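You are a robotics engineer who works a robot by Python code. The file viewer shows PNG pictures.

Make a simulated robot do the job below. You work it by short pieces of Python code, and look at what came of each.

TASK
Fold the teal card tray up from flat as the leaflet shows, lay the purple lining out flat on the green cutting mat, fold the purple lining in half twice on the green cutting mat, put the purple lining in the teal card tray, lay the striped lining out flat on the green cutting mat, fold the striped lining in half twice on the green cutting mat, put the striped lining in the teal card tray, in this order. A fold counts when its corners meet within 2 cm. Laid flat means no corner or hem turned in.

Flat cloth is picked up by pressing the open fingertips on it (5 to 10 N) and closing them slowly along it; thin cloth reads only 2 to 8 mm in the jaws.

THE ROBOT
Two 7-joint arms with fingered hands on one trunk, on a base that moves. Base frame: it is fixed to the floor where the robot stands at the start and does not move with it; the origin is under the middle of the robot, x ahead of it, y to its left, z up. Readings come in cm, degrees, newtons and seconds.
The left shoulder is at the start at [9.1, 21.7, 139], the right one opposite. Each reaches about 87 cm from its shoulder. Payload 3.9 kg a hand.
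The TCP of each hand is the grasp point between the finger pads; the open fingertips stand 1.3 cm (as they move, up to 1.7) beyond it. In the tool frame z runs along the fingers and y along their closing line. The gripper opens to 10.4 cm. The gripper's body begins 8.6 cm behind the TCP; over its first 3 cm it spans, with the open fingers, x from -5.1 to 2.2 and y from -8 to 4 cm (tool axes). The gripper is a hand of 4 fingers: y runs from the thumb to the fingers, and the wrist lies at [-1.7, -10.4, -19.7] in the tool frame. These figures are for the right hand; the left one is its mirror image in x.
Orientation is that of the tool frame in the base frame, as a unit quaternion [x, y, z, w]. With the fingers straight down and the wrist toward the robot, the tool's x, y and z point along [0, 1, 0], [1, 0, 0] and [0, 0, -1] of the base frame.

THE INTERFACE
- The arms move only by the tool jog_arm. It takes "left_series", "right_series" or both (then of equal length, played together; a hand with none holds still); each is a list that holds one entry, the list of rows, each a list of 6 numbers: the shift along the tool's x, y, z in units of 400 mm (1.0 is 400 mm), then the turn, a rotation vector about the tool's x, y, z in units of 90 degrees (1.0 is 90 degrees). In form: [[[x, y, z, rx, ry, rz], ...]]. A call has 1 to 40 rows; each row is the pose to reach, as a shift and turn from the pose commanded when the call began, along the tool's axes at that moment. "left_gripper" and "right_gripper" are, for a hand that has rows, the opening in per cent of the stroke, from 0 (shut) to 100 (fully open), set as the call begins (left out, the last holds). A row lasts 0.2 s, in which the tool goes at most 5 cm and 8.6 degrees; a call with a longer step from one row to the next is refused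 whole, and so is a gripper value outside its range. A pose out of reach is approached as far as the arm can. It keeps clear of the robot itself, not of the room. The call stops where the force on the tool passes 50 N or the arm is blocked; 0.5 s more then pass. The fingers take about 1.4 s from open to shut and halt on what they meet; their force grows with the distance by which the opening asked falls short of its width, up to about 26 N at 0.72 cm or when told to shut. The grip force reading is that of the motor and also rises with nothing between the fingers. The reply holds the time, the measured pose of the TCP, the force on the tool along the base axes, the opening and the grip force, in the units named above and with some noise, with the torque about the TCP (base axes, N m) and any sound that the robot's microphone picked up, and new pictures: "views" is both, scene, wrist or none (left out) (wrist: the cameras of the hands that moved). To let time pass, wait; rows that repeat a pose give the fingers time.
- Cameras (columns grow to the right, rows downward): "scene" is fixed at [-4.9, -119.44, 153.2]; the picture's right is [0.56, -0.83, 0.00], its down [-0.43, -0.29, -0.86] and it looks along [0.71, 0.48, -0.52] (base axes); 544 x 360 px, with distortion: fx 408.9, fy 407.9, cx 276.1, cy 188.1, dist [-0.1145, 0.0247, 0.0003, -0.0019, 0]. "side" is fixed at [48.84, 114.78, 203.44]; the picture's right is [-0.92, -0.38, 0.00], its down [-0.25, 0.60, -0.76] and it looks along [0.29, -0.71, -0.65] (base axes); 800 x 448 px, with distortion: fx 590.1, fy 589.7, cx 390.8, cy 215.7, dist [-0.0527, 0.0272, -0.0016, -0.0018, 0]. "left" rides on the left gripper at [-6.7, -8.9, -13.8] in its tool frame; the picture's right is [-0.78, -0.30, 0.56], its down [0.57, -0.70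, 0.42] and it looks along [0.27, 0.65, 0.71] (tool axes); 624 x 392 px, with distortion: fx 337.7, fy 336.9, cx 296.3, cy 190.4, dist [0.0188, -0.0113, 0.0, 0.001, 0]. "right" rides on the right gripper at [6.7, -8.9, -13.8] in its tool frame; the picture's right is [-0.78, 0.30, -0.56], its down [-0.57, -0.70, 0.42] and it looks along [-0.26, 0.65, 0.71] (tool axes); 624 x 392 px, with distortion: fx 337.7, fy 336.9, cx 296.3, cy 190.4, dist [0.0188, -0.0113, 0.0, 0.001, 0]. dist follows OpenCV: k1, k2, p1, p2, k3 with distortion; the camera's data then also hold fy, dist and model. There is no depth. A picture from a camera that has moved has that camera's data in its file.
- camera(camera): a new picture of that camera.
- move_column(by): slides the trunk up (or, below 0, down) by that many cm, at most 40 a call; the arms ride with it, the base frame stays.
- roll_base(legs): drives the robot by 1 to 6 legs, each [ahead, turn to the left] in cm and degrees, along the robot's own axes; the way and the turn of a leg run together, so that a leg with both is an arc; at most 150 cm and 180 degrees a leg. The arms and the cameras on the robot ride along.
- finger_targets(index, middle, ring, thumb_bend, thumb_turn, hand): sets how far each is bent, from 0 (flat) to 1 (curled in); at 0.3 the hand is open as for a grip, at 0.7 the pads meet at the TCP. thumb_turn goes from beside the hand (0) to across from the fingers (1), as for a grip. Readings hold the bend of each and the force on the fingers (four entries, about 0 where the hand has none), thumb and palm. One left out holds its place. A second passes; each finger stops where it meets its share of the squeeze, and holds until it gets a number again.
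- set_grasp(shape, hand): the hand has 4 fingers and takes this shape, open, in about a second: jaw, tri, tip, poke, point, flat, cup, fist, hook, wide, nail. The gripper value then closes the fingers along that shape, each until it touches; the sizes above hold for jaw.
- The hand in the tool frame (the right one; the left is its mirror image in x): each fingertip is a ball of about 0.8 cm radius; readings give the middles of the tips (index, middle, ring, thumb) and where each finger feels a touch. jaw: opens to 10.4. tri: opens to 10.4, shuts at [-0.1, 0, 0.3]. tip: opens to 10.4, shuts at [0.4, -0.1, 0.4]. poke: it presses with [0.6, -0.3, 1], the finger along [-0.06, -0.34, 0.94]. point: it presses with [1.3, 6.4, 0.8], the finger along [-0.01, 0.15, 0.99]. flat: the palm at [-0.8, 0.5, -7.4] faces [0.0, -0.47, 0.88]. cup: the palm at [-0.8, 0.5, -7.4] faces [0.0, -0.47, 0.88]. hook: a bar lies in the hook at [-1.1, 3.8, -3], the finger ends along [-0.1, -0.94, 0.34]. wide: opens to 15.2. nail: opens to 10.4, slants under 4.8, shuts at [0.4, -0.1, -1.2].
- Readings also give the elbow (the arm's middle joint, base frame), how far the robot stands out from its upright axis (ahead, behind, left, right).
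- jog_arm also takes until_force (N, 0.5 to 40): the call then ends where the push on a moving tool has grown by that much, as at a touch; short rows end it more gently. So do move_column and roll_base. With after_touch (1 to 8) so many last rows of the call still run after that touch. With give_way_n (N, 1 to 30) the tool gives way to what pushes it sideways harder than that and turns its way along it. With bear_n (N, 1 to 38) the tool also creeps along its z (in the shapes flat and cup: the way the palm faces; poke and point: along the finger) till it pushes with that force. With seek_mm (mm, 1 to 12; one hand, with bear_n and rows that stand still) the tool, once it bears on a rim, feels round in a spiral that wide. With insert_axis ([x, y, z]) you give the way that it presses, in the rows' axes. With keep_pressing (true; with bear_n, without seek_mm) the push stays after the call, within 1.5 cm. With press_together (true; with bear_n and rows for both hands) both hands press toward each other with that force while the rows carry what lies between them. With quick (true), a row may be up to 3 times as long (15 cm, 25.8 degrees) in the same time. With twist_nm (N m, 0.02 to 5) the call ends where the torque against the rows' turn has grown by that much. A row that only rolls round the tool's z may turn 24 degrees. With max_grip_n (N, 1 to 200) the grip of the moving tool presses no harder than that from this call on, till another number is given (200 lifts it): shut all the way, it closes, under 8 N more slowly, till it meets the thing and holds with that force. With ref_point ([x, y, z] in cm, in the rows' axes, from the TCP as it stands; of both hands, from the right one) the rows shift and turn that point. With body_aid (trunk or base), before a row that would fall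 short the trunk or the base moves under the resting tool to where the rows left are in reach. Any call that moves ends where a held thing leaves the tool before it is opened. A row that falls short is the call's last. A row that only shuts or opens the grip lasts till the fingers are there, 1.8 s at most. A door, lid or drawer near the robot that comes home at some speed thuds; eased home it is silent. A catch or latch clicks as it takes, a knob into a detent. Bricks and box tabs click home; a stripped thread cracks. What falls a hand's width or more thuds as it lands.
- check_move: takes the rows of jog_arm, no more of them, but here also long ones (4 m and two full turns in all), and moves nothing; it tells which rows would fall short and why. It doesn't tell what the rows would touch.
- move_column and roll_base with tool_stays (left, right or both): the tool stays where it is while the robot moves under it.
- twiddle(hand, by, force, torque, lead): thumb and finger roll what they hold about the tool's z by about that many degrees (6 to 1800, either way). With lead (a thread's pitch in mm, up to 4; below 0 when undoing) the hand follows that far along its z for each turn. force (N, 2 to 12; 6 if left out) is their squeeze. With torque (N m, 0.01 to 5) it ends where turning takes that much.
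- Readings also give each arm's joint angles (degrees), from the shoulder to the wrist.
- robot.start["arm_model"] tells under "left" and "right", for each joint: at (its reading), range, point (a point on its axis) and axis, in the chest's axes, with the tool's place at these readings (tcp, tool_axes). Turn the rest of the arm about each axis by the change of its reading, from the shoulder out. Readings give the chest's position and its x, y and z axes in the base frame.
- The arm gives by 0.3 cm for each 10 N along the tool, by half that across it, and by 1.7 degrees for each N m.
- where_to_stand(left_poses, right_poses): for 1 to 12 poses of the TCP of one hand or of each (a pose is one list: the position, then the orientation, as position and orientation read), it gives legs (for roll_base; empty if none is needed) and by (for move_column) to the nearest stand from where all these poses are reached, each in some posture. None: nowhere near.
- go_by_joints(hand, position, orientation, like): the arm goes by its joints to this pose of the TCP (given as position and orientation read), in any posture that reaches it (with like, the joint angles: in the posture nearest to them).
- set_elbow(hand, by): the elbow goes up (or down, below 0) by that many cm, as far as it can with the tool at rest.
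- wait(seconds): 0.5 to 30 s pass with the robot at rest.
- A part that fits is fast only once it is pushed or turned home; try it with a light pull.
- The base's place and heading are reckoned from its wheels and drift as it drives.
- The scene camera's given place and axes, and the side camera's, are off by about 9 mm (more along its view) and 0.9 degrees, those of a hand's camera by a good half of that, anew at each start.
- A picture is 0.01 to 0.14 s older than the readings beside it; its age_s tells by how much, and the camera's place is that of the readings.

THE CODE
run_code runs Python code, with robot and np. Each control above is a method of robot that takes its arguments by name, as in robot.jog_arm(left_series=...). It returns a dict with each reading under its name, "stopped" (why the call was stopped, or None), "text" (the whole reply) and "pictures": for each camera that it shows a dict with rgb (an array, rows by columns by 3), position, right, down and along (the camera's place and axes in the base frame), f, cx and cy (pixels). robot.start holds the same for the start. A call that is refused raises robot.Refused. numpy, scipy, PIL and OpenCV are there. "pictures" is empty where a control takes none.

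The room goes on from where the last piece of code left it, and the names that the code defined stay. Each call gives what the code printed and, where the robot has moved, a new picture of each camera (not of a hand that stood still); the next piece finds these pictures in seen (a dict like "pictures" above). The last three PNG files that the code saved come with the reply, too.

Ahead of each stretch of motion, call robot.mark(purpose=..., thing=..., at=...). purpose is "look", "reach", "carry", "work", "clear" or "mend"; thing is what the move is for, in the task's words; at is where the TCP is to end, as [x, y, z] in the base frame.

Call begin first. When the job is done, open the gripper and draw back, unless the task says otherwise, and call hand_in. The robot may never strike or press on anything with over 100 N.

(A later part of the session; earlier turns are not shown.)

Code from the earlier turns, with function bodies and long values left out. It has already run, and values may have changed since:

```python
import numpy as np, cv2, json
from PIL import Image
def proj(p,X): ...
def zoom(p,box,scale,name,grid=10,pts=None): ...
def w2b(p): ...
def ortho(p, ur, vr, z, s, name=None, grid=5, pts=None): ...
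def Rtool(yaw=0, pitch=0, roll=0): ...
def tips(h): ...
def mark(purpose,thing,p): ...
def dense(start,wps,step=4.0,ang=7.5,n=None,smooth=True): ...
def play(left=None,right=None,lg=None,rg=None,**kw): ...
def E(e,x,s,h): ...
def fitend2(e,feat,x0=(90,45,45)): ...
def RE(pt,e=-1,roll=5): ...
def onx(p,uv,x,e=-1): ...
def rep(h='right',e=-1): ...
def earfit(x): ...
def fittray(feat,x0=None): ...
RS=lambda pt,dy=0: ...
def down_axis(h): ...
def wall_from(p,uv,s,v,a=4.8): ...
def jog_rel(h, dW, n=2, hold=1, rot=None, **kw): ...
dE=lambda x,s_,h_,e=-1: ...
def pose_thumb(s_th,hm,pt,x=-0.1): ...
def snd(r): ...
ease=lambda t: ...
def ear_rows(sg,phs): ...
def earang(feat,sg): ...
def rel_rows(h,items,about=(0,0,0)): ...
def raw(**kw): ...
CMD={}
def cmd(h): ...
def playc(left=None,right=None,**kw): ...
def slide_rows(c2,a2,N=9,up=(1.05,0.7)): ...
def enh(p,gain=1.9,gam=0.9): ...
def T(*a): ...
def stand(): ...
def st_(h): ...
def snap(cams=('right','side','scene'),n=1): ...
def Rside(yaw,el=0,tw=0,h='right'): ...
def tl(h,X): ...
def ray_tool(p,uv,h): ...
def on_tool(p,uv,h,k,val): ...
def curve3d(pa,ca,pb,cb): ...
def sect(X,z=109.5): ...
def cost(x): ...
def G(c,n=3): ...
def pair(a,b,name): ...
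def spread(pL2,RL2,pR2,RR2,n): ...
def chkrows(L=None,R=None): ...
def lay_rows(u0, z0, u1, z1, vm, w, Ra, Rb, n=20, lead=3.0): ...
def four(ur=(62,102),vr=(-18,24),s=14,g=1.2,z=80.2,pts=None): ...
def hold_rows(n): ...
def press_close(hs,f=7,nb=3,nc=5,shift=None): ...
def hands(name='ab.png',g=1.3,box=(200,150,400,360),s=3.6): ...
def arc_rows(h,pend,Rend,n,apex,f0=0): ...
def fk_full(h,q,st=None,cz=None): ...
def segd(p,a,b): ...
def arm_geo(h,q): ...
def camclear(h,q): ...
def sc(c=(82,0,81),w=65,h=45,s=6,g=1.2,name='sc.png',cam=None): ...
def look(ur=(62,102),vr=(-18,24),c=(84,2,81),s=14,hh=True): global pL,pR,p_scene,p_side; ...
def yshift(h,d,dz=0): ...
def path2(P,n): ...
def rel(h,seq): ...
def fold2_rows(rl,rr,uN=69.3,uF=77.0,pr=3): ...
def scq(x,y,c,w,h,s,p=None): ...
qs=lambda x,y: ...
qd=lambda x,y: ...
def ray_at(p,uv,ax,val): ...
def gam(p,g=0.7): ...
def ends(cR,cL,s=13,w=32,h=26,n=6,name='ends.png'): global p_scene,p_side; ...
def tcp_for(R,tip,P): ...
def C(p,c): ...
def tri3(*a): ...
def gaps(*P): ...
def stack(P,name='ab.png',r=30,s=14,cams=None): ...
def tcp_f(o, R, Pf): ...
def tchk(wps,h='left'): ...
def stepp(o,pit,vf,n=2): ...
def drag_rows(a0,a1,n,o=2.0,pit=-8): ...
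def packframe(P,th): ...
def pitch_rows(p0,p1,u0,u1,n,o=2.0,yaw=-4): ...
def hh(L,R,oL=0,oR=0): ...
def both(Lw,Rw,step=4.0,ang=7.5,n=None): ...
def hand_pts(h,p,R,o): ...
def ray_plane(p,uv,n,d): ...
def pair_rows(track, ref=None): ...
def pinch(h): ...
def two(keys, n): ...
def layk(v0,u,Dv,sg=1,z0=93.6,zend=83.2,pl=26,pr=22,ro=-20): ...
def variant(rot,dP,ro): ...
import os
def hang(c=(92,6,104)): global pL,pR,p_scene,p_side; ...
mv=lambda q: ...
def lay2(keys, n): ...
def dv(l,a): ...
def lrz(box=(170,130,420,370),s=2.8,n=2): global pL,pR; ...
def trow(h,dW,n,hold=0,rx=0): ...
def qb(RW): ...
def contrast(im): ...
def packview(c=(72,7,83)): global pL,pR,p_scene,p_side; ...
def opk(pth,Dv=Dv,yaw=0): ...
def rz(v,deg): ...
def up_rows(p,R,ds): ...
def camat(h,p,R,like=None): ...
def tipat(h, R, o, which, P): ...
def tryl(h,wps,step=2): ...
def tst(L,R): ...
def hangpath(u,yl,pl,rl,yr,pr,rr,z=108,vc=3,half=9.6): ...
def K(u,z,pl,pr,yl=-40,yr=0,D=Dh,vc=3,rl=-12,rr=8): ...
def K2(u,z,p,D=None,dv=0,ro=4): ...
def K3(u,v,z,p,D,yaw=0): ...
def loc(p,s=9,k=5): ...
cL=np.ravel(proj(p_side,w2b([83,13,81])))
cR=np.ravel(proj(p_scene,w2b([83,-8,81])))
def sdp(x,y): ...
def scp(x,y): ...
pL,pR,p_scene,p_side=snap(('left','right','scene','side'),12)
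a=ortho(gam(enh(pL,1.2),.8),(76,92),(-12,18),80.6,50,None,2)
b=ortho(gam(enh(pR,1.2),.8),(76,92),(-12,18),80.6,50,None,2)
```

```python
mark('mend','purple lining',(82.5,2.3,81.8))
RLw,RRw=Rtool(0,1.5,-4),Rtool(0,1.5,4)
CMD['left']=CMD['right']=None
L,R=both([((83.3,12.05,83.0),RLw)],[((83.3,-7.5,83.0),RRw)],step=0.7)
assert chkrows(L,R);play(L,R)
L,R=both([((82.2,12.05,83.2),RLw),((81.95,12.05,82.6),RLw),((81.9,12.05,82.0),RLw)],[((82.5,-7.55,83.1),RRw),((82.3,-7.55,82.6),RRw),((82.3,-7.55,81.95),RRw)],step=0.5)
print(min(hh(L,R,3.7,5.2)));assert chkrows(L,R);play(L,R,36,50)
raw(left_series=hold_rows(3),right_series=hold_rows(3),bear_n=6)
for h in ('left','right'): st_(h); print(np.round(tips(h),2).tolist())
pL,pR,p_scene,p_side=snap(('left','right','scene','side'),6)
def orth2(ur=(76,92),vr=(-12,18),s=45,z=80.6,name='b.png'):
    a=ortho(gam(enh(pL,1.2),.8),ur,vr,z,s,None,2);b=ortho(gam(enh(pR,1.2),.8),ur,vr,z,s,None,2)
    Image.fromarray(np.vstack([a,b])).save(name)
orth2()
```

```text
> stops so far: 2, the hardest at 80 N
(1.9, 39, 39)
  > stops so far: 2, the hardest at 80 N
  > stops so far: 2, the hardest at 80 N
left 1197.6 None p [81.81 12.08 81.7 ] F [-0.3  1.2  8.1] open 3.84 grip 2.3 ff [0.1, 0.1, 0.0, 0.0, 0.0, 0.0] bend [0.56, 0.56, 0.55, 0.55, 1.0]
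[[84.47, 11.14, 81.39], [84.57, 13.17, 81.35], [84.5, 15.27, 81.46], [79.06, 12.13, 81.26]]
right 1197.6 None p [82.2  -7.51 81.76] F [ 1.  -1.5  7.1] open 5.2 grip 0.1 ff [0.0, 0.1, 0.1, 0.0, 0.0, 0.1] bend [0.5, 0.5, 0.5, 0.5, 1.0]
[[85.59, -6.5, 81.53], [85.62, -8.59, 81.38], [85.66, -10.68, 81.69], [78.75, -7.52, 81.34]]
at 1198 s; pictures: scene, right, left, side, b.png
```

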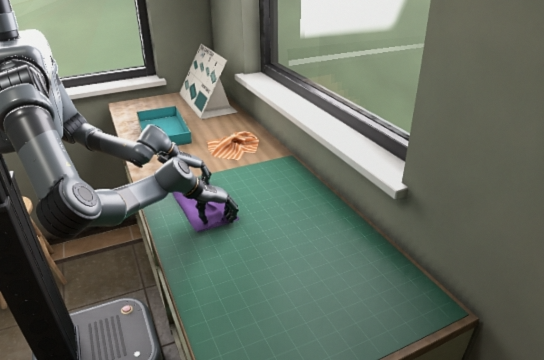

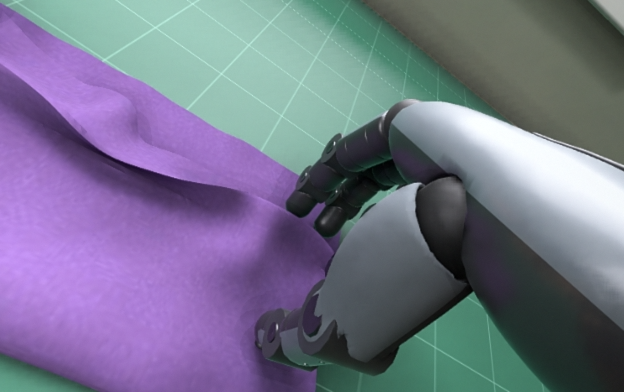

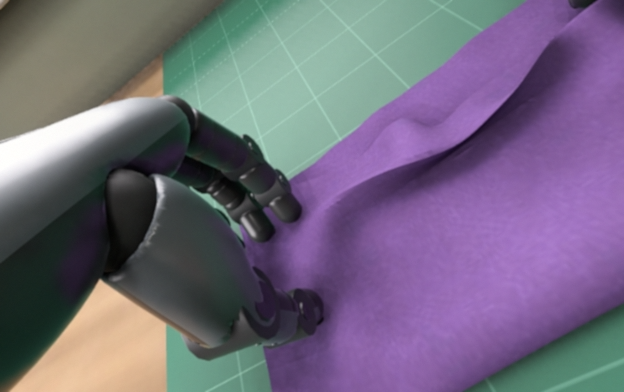

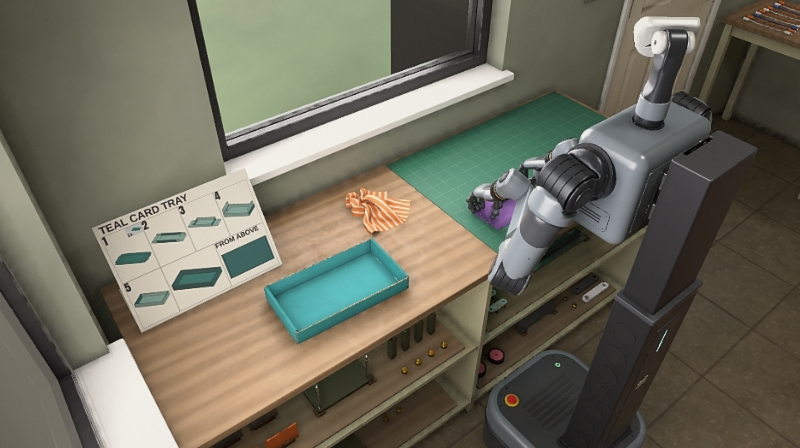

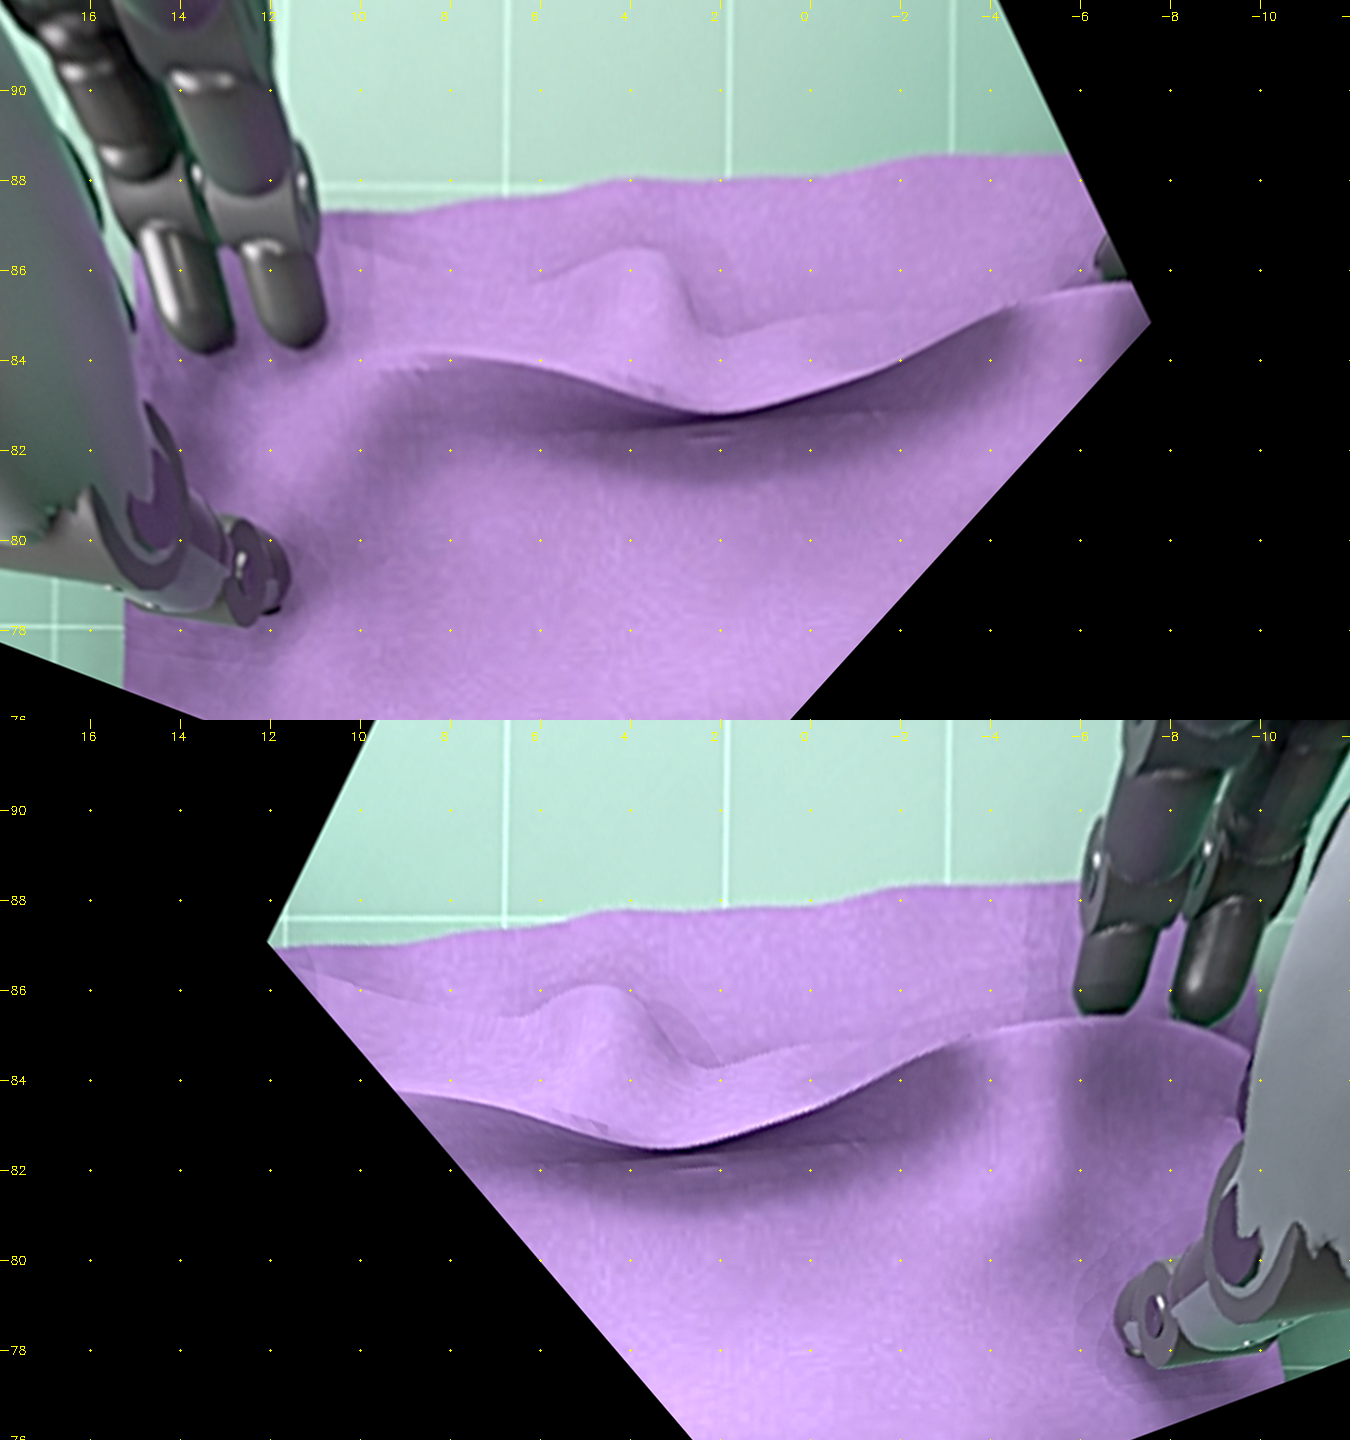

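```python
pL,pR,p_scene,p_side=snap(('left','right','scene','side'),14)
sc((83,-8,81),w=20,h=16,s=24,g=1.7)
sc((83,13,81),w=20,h=16,s=24,g=1.6,name='sd.png',cam=p_side);pair('sc.png','sd.png','a.png');os.remove('sc.png');os.remove('sd.png')
a=ortho(loc(pR,3,16),(80,92),(-12,6),80.6,75,'b.png',2)
```

```text
at 1198 s; pictures: a.png, b.png
```

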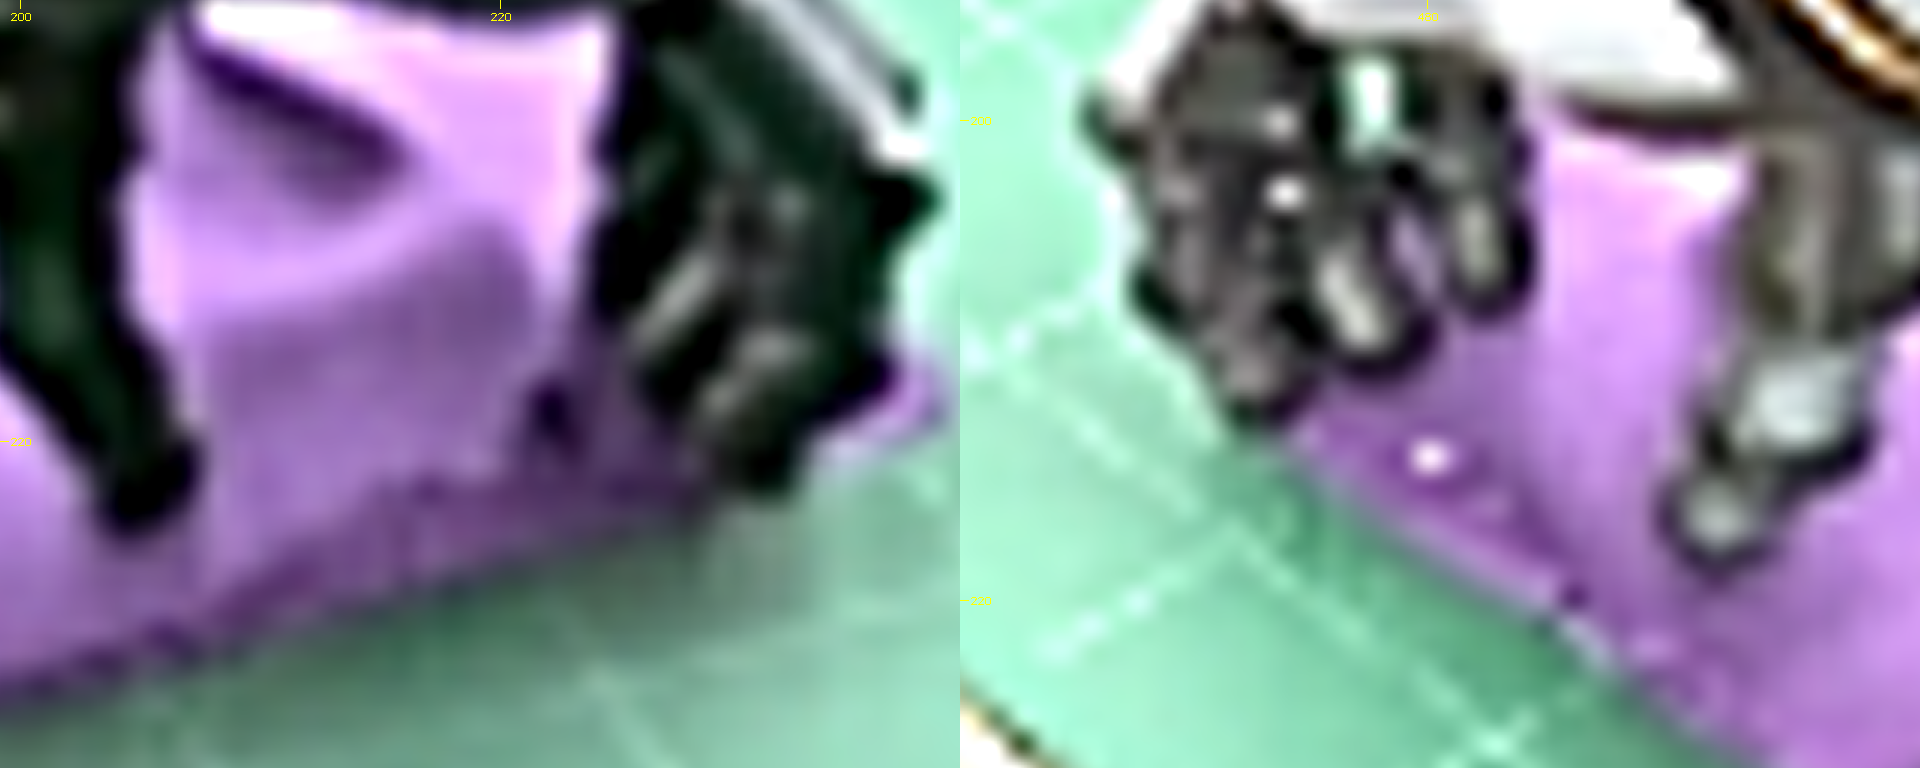

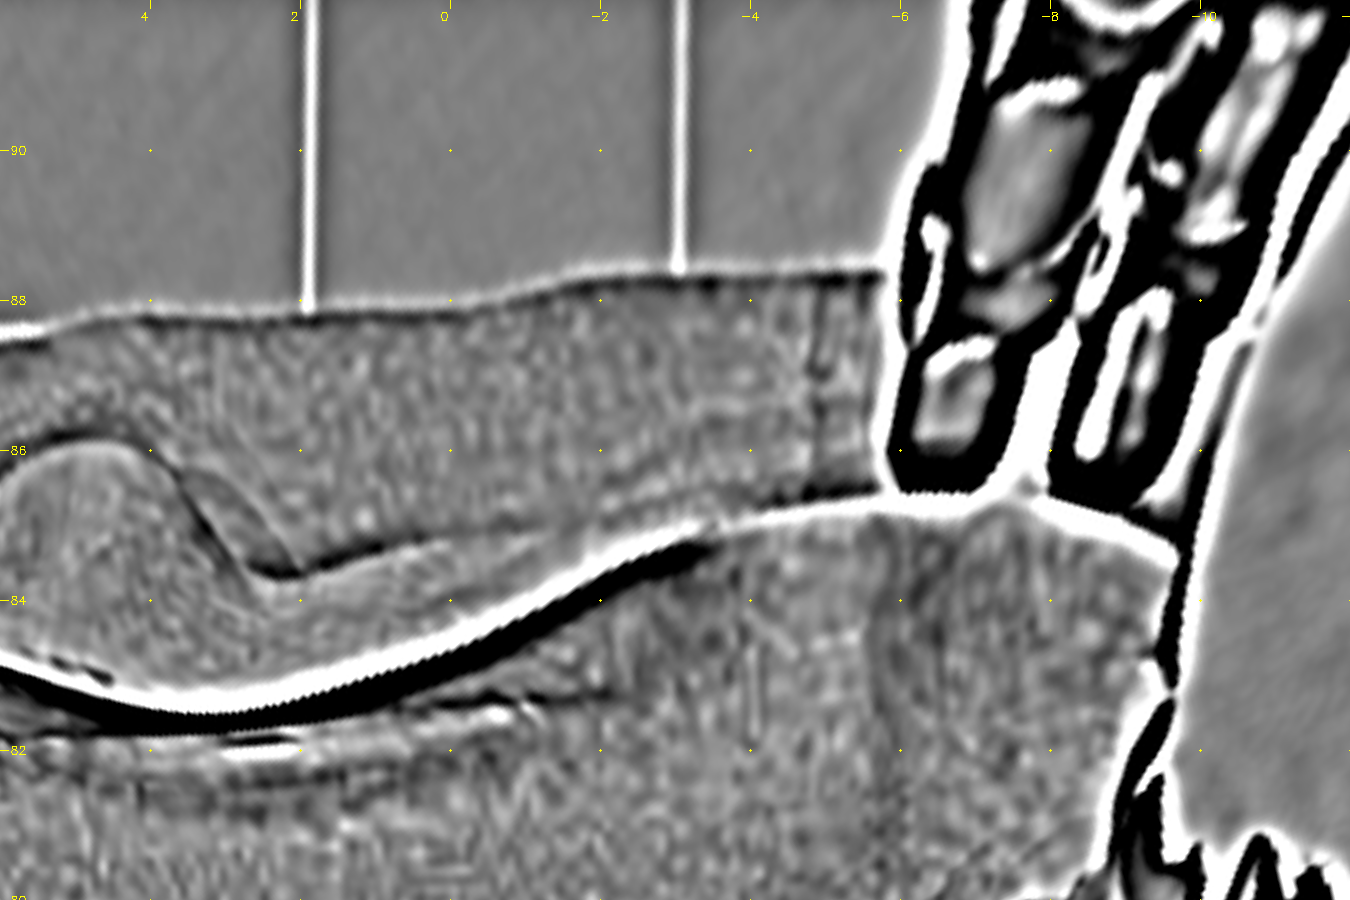

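```python
mark('mend','purple lining',(80.1,-7.4,81.8))
CMD['right']=None
R=dense(cmd('right'),[((82.3,-7.5,82.9),RRw),((81.3,-7.4,82.95),RRw),((80.5,-7.35,82.7),RRw),((80.1,-7.3,82.0),RRw)],step=0.55)
print(min(hh([cmd('left')]*len(R),R,3.8,5.2)));assert chkrows(None,R);play(None,R)
raw(right_series=hold_rows(3),bear_n=6)
st_('right'); print(np.round(tips('right'),2).tolist())
pL,pR,p_scene,p_side=snap(('left','right','scene','side'),8)
sc((83,-8,81),w=20,h=16,s=24,g=1.7)
orth2()
```

```text
(1.8, 39, 38)
  > stops so far: 2, the hardest at 80 N
  > stops so far: 2, the hardest at 80 N
right 1201.2 None p [80.28 -7.39 81.63] F [ 0.7 -1.1  7.8] open 5.22 grip 0.0 ff [0.0, 0.0, 0.0, 0.0, 0.0, 0.1] bend [0.5, 0.5, 0.5, 0.5, 1.0]
[[83.66, -6.35, 81.38], [83.57, -8.47, 81.2], [83.78, -10.53, 81.52], [76.77, -7.44, 81.3]]
at 1201 s; pictures: scene, right, left, side, sc.png, b.png
```

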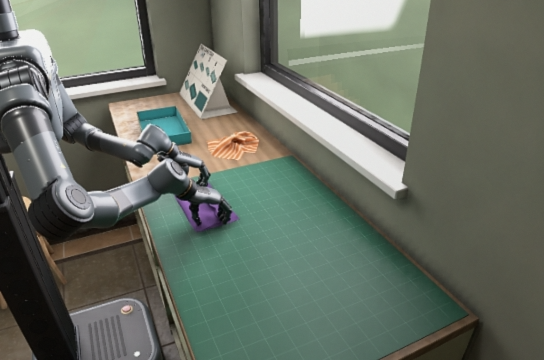

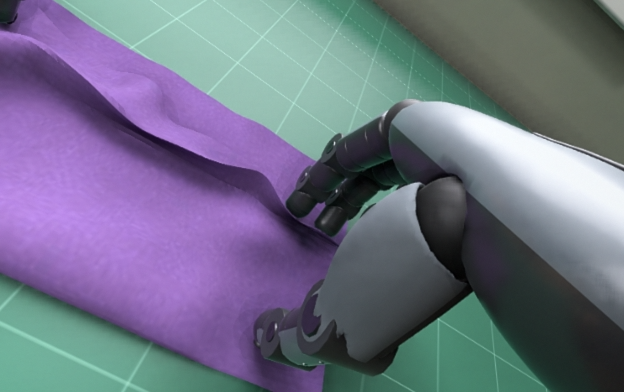

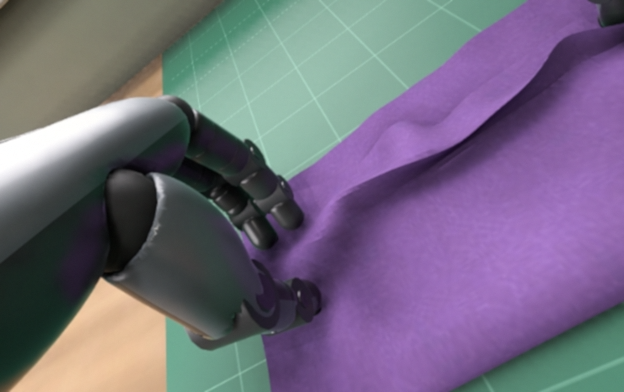

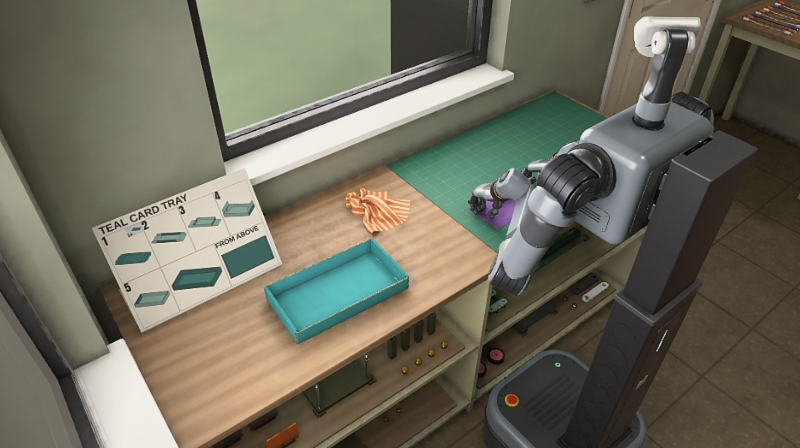

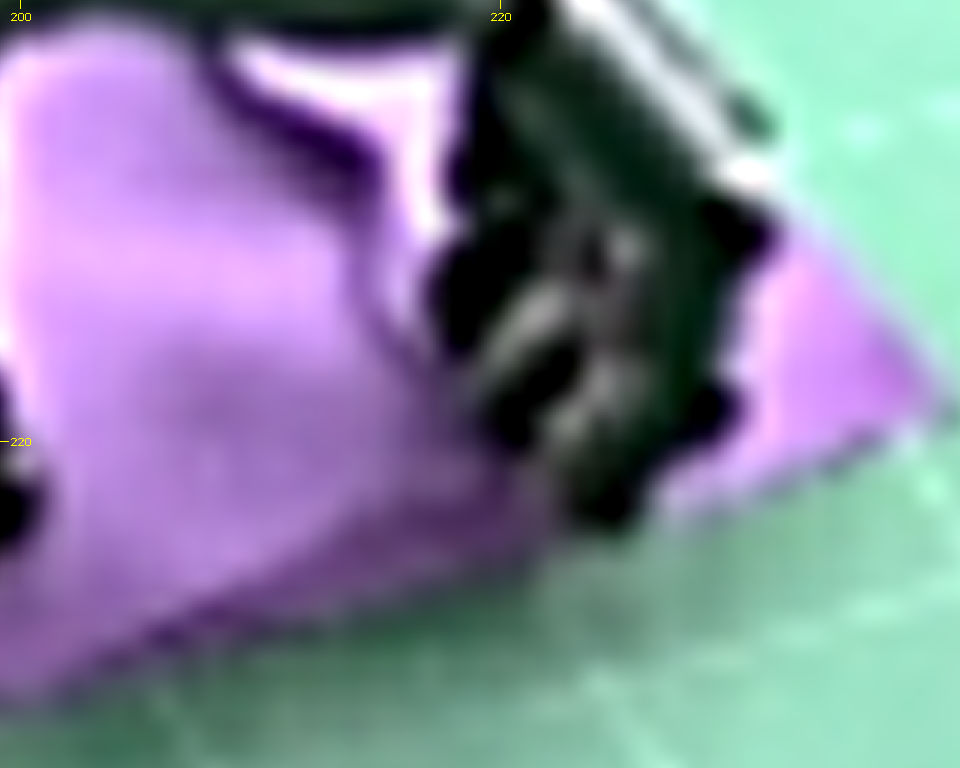

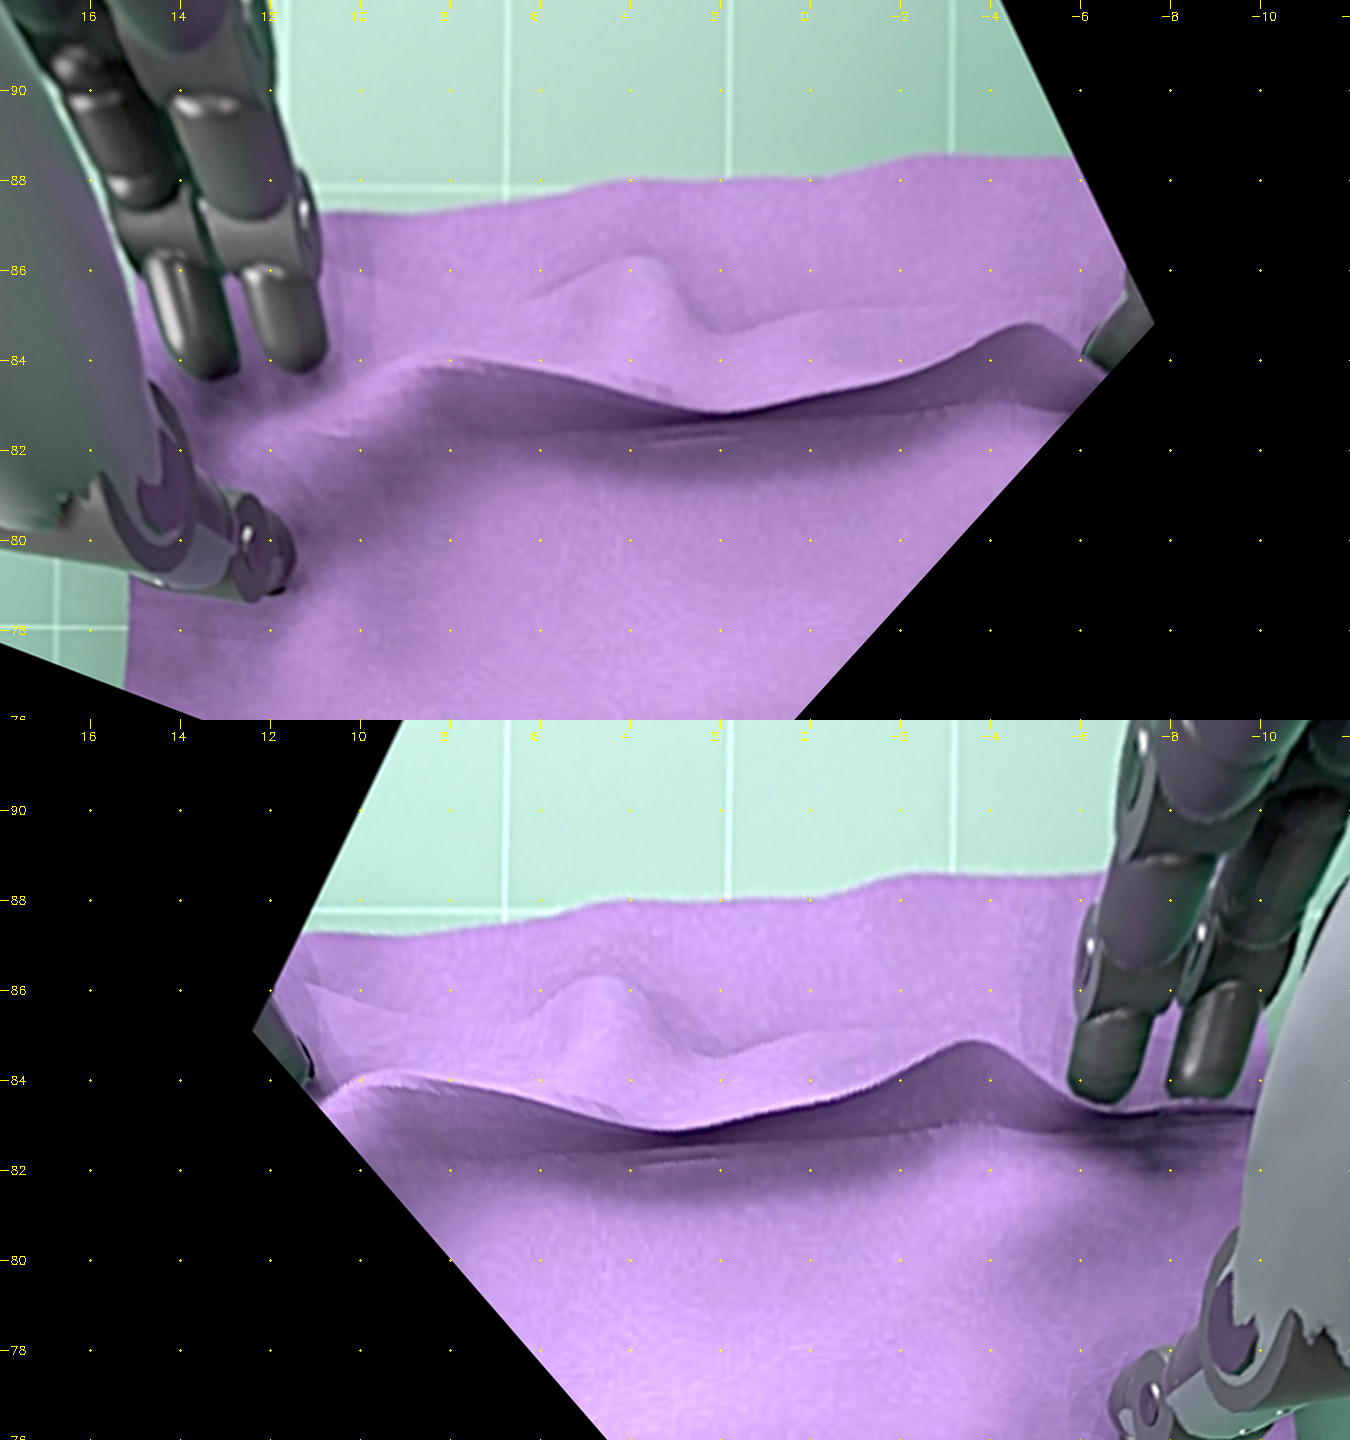

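```python
st_('left');print(np.round(tips('left'),2).tolist())
mark('mend','purple lining',(82,-7.4,81.7))
raw(left_series=trow('left',(0.6,0,0),2,2),right_series=trow('right',(0.85,0,0),2,2,rx=-0.4),left_gripper=42.,right_gripper=66.,bear_n=6)
for h in ('left','right'): st_(h); print(np.round(tips(h),2).tolist())
pL,pR,p_scene,p_side=snap(('left','right','scene','side'),8)
sc((83,-8,81),w=20,h=16,s=24,g=1.7)
orth2()
```

```text
left 1201.2 None p [81.81 12.16 81.65] F [-1.4  0.1  7.2] open 2.74 grip 0.1 ff [0.0, 0.0, 0.0, 0.0, 0.0, 0.0] bend [0.6, 0.59, 0.64, 0.6, 1.0]
[[84.05, 11.21, 81.38], [84.05, 13.22, 81.21], [83.4, 15.25, 81.37], [79.51, 12.18, 81.23]]
  > stops so far: 2, the hardest at 80 N
left 1202.5 None p [82.52 12.11 81.64] F [1.5 0.4 6.5] open 4.41 grip 0.0 ff [0.0, 0.0, 0.1, 0.0, 0.0, 0.0] bend [0.54, 0.53, 0.53, 0.52, 1.0]
[[85.41, 11.25, 81.38], [85.41, 13.13, 81.28], [85.53, 15.36, 81.44], [79.57, 12.2, 81.38]]
right 1202.5 None p [81.07 -7.18 81.7 ] F [-1.4  0.   6.4] open 5.75 grip 5.9 ff [0.1, 0.1, 0.0, 0.1, 0.0, 0.0] bend [0.5, 0.45, 0.47, 0.49, 1.0]
[[84.45, -6.13, 81.45], [85.15, -8.2, 81.51], [84.98, -10.39, 81.52], [77.65, -7.19, 81.34]]
at 1203 s; pictures: scene, right, left, side, sc.png, b.png
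```

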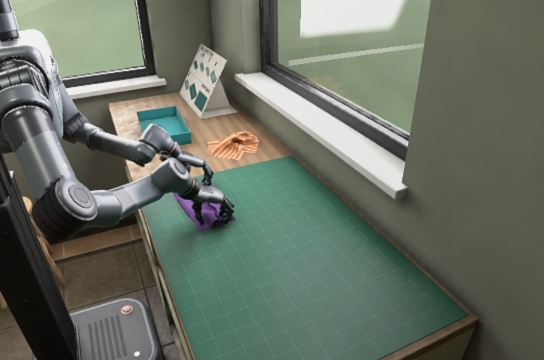

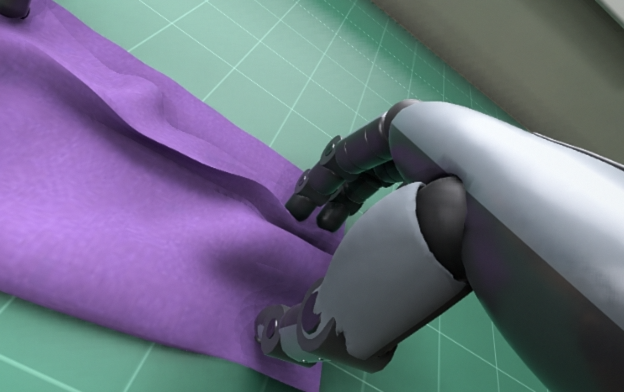

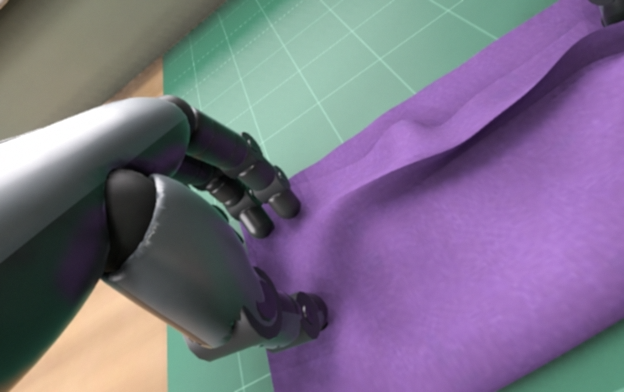

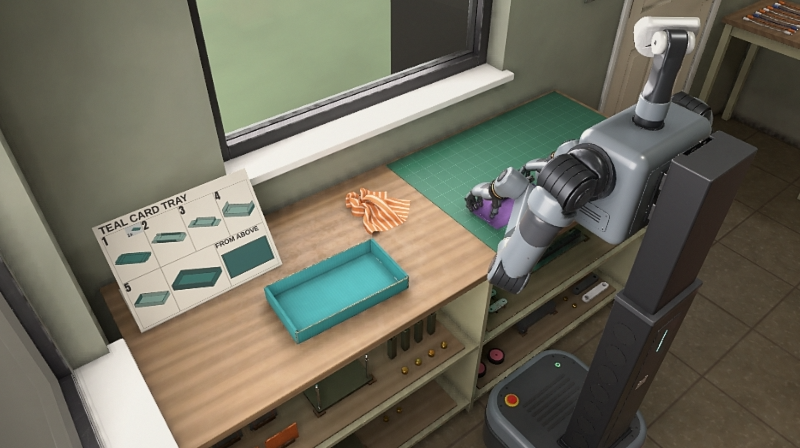

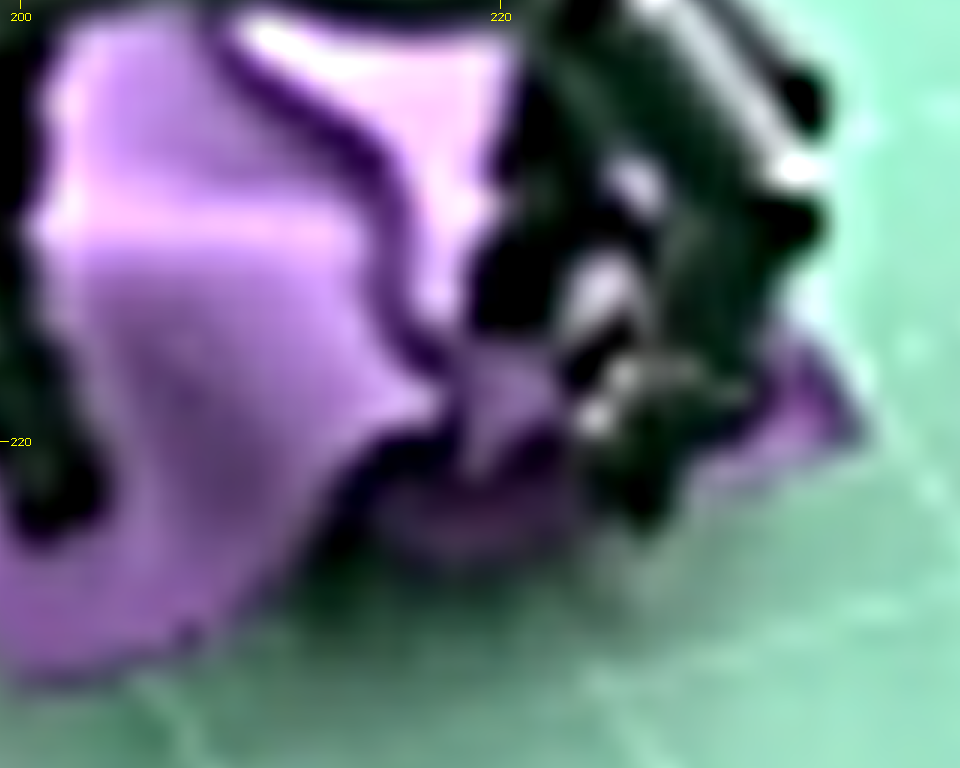

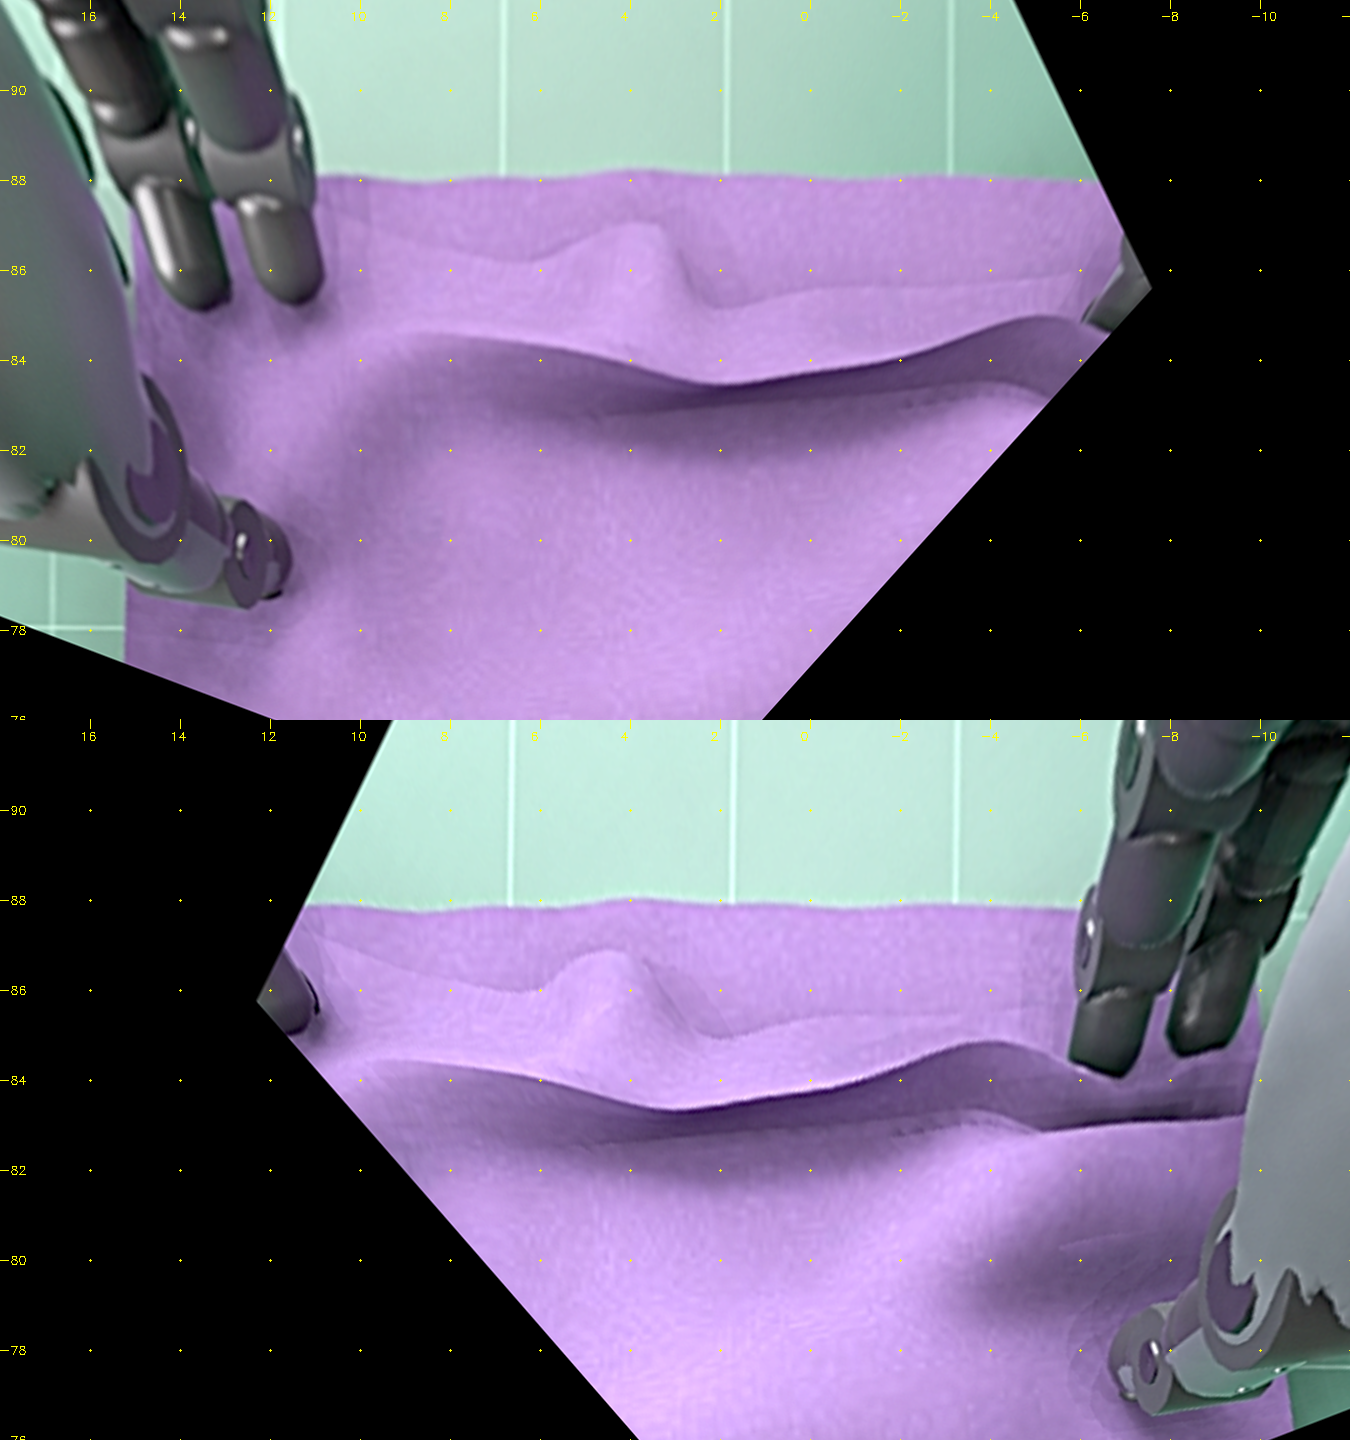

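```python
raw(right_series=trow('right',(1.2,0,0),3,2),right_gripper=80.,bear_n=4)
for h in ('left','right'): st_(h); print(np.round(tips(h),2).tolist())
pL,pR,p_scene,p_side=snap(('left','right','scene','side'),8)
sc((83,-8,81),w=24,h=16,s=24,g=1.7)
orth2()
```

```text
> stops so far: 2, the hardest at 80 N
left 1204.5 None p [82.43 12.1  81.9 ] F [ 1.7 -0.7  6.8] open 4.34 grip 0.0 ff [0.0, 0.1, 0.0, 0.0, 0.0, 0.0] bend [0.54, 0.53, 0.53, 0.55, 1.0]
[[85.31, 11.23, 81.64], [85.46, 13.19, 81.5], [85.43, 15.35, 81.69], [79.39, 12.01, 81.49]]
right 1204.5 None p [82.31 -7.24 81.79] F [-2.  -0.6  8.1] open 8.1 grip 5.8 ff [0.0, 0.0, 0.0, 0.1, 0.1, 0.0] bend [0.43, 0.41, 0.42, 0.38, 1.0]
[[86.46, -6.1, 81.47], [86.93, -8.27, 81.35], [86.77, -10.46, 81.56], [78.19, -7.24, 81.31]]
at 1205 s; pictures: scene, right, side, sc.png, b.png
```

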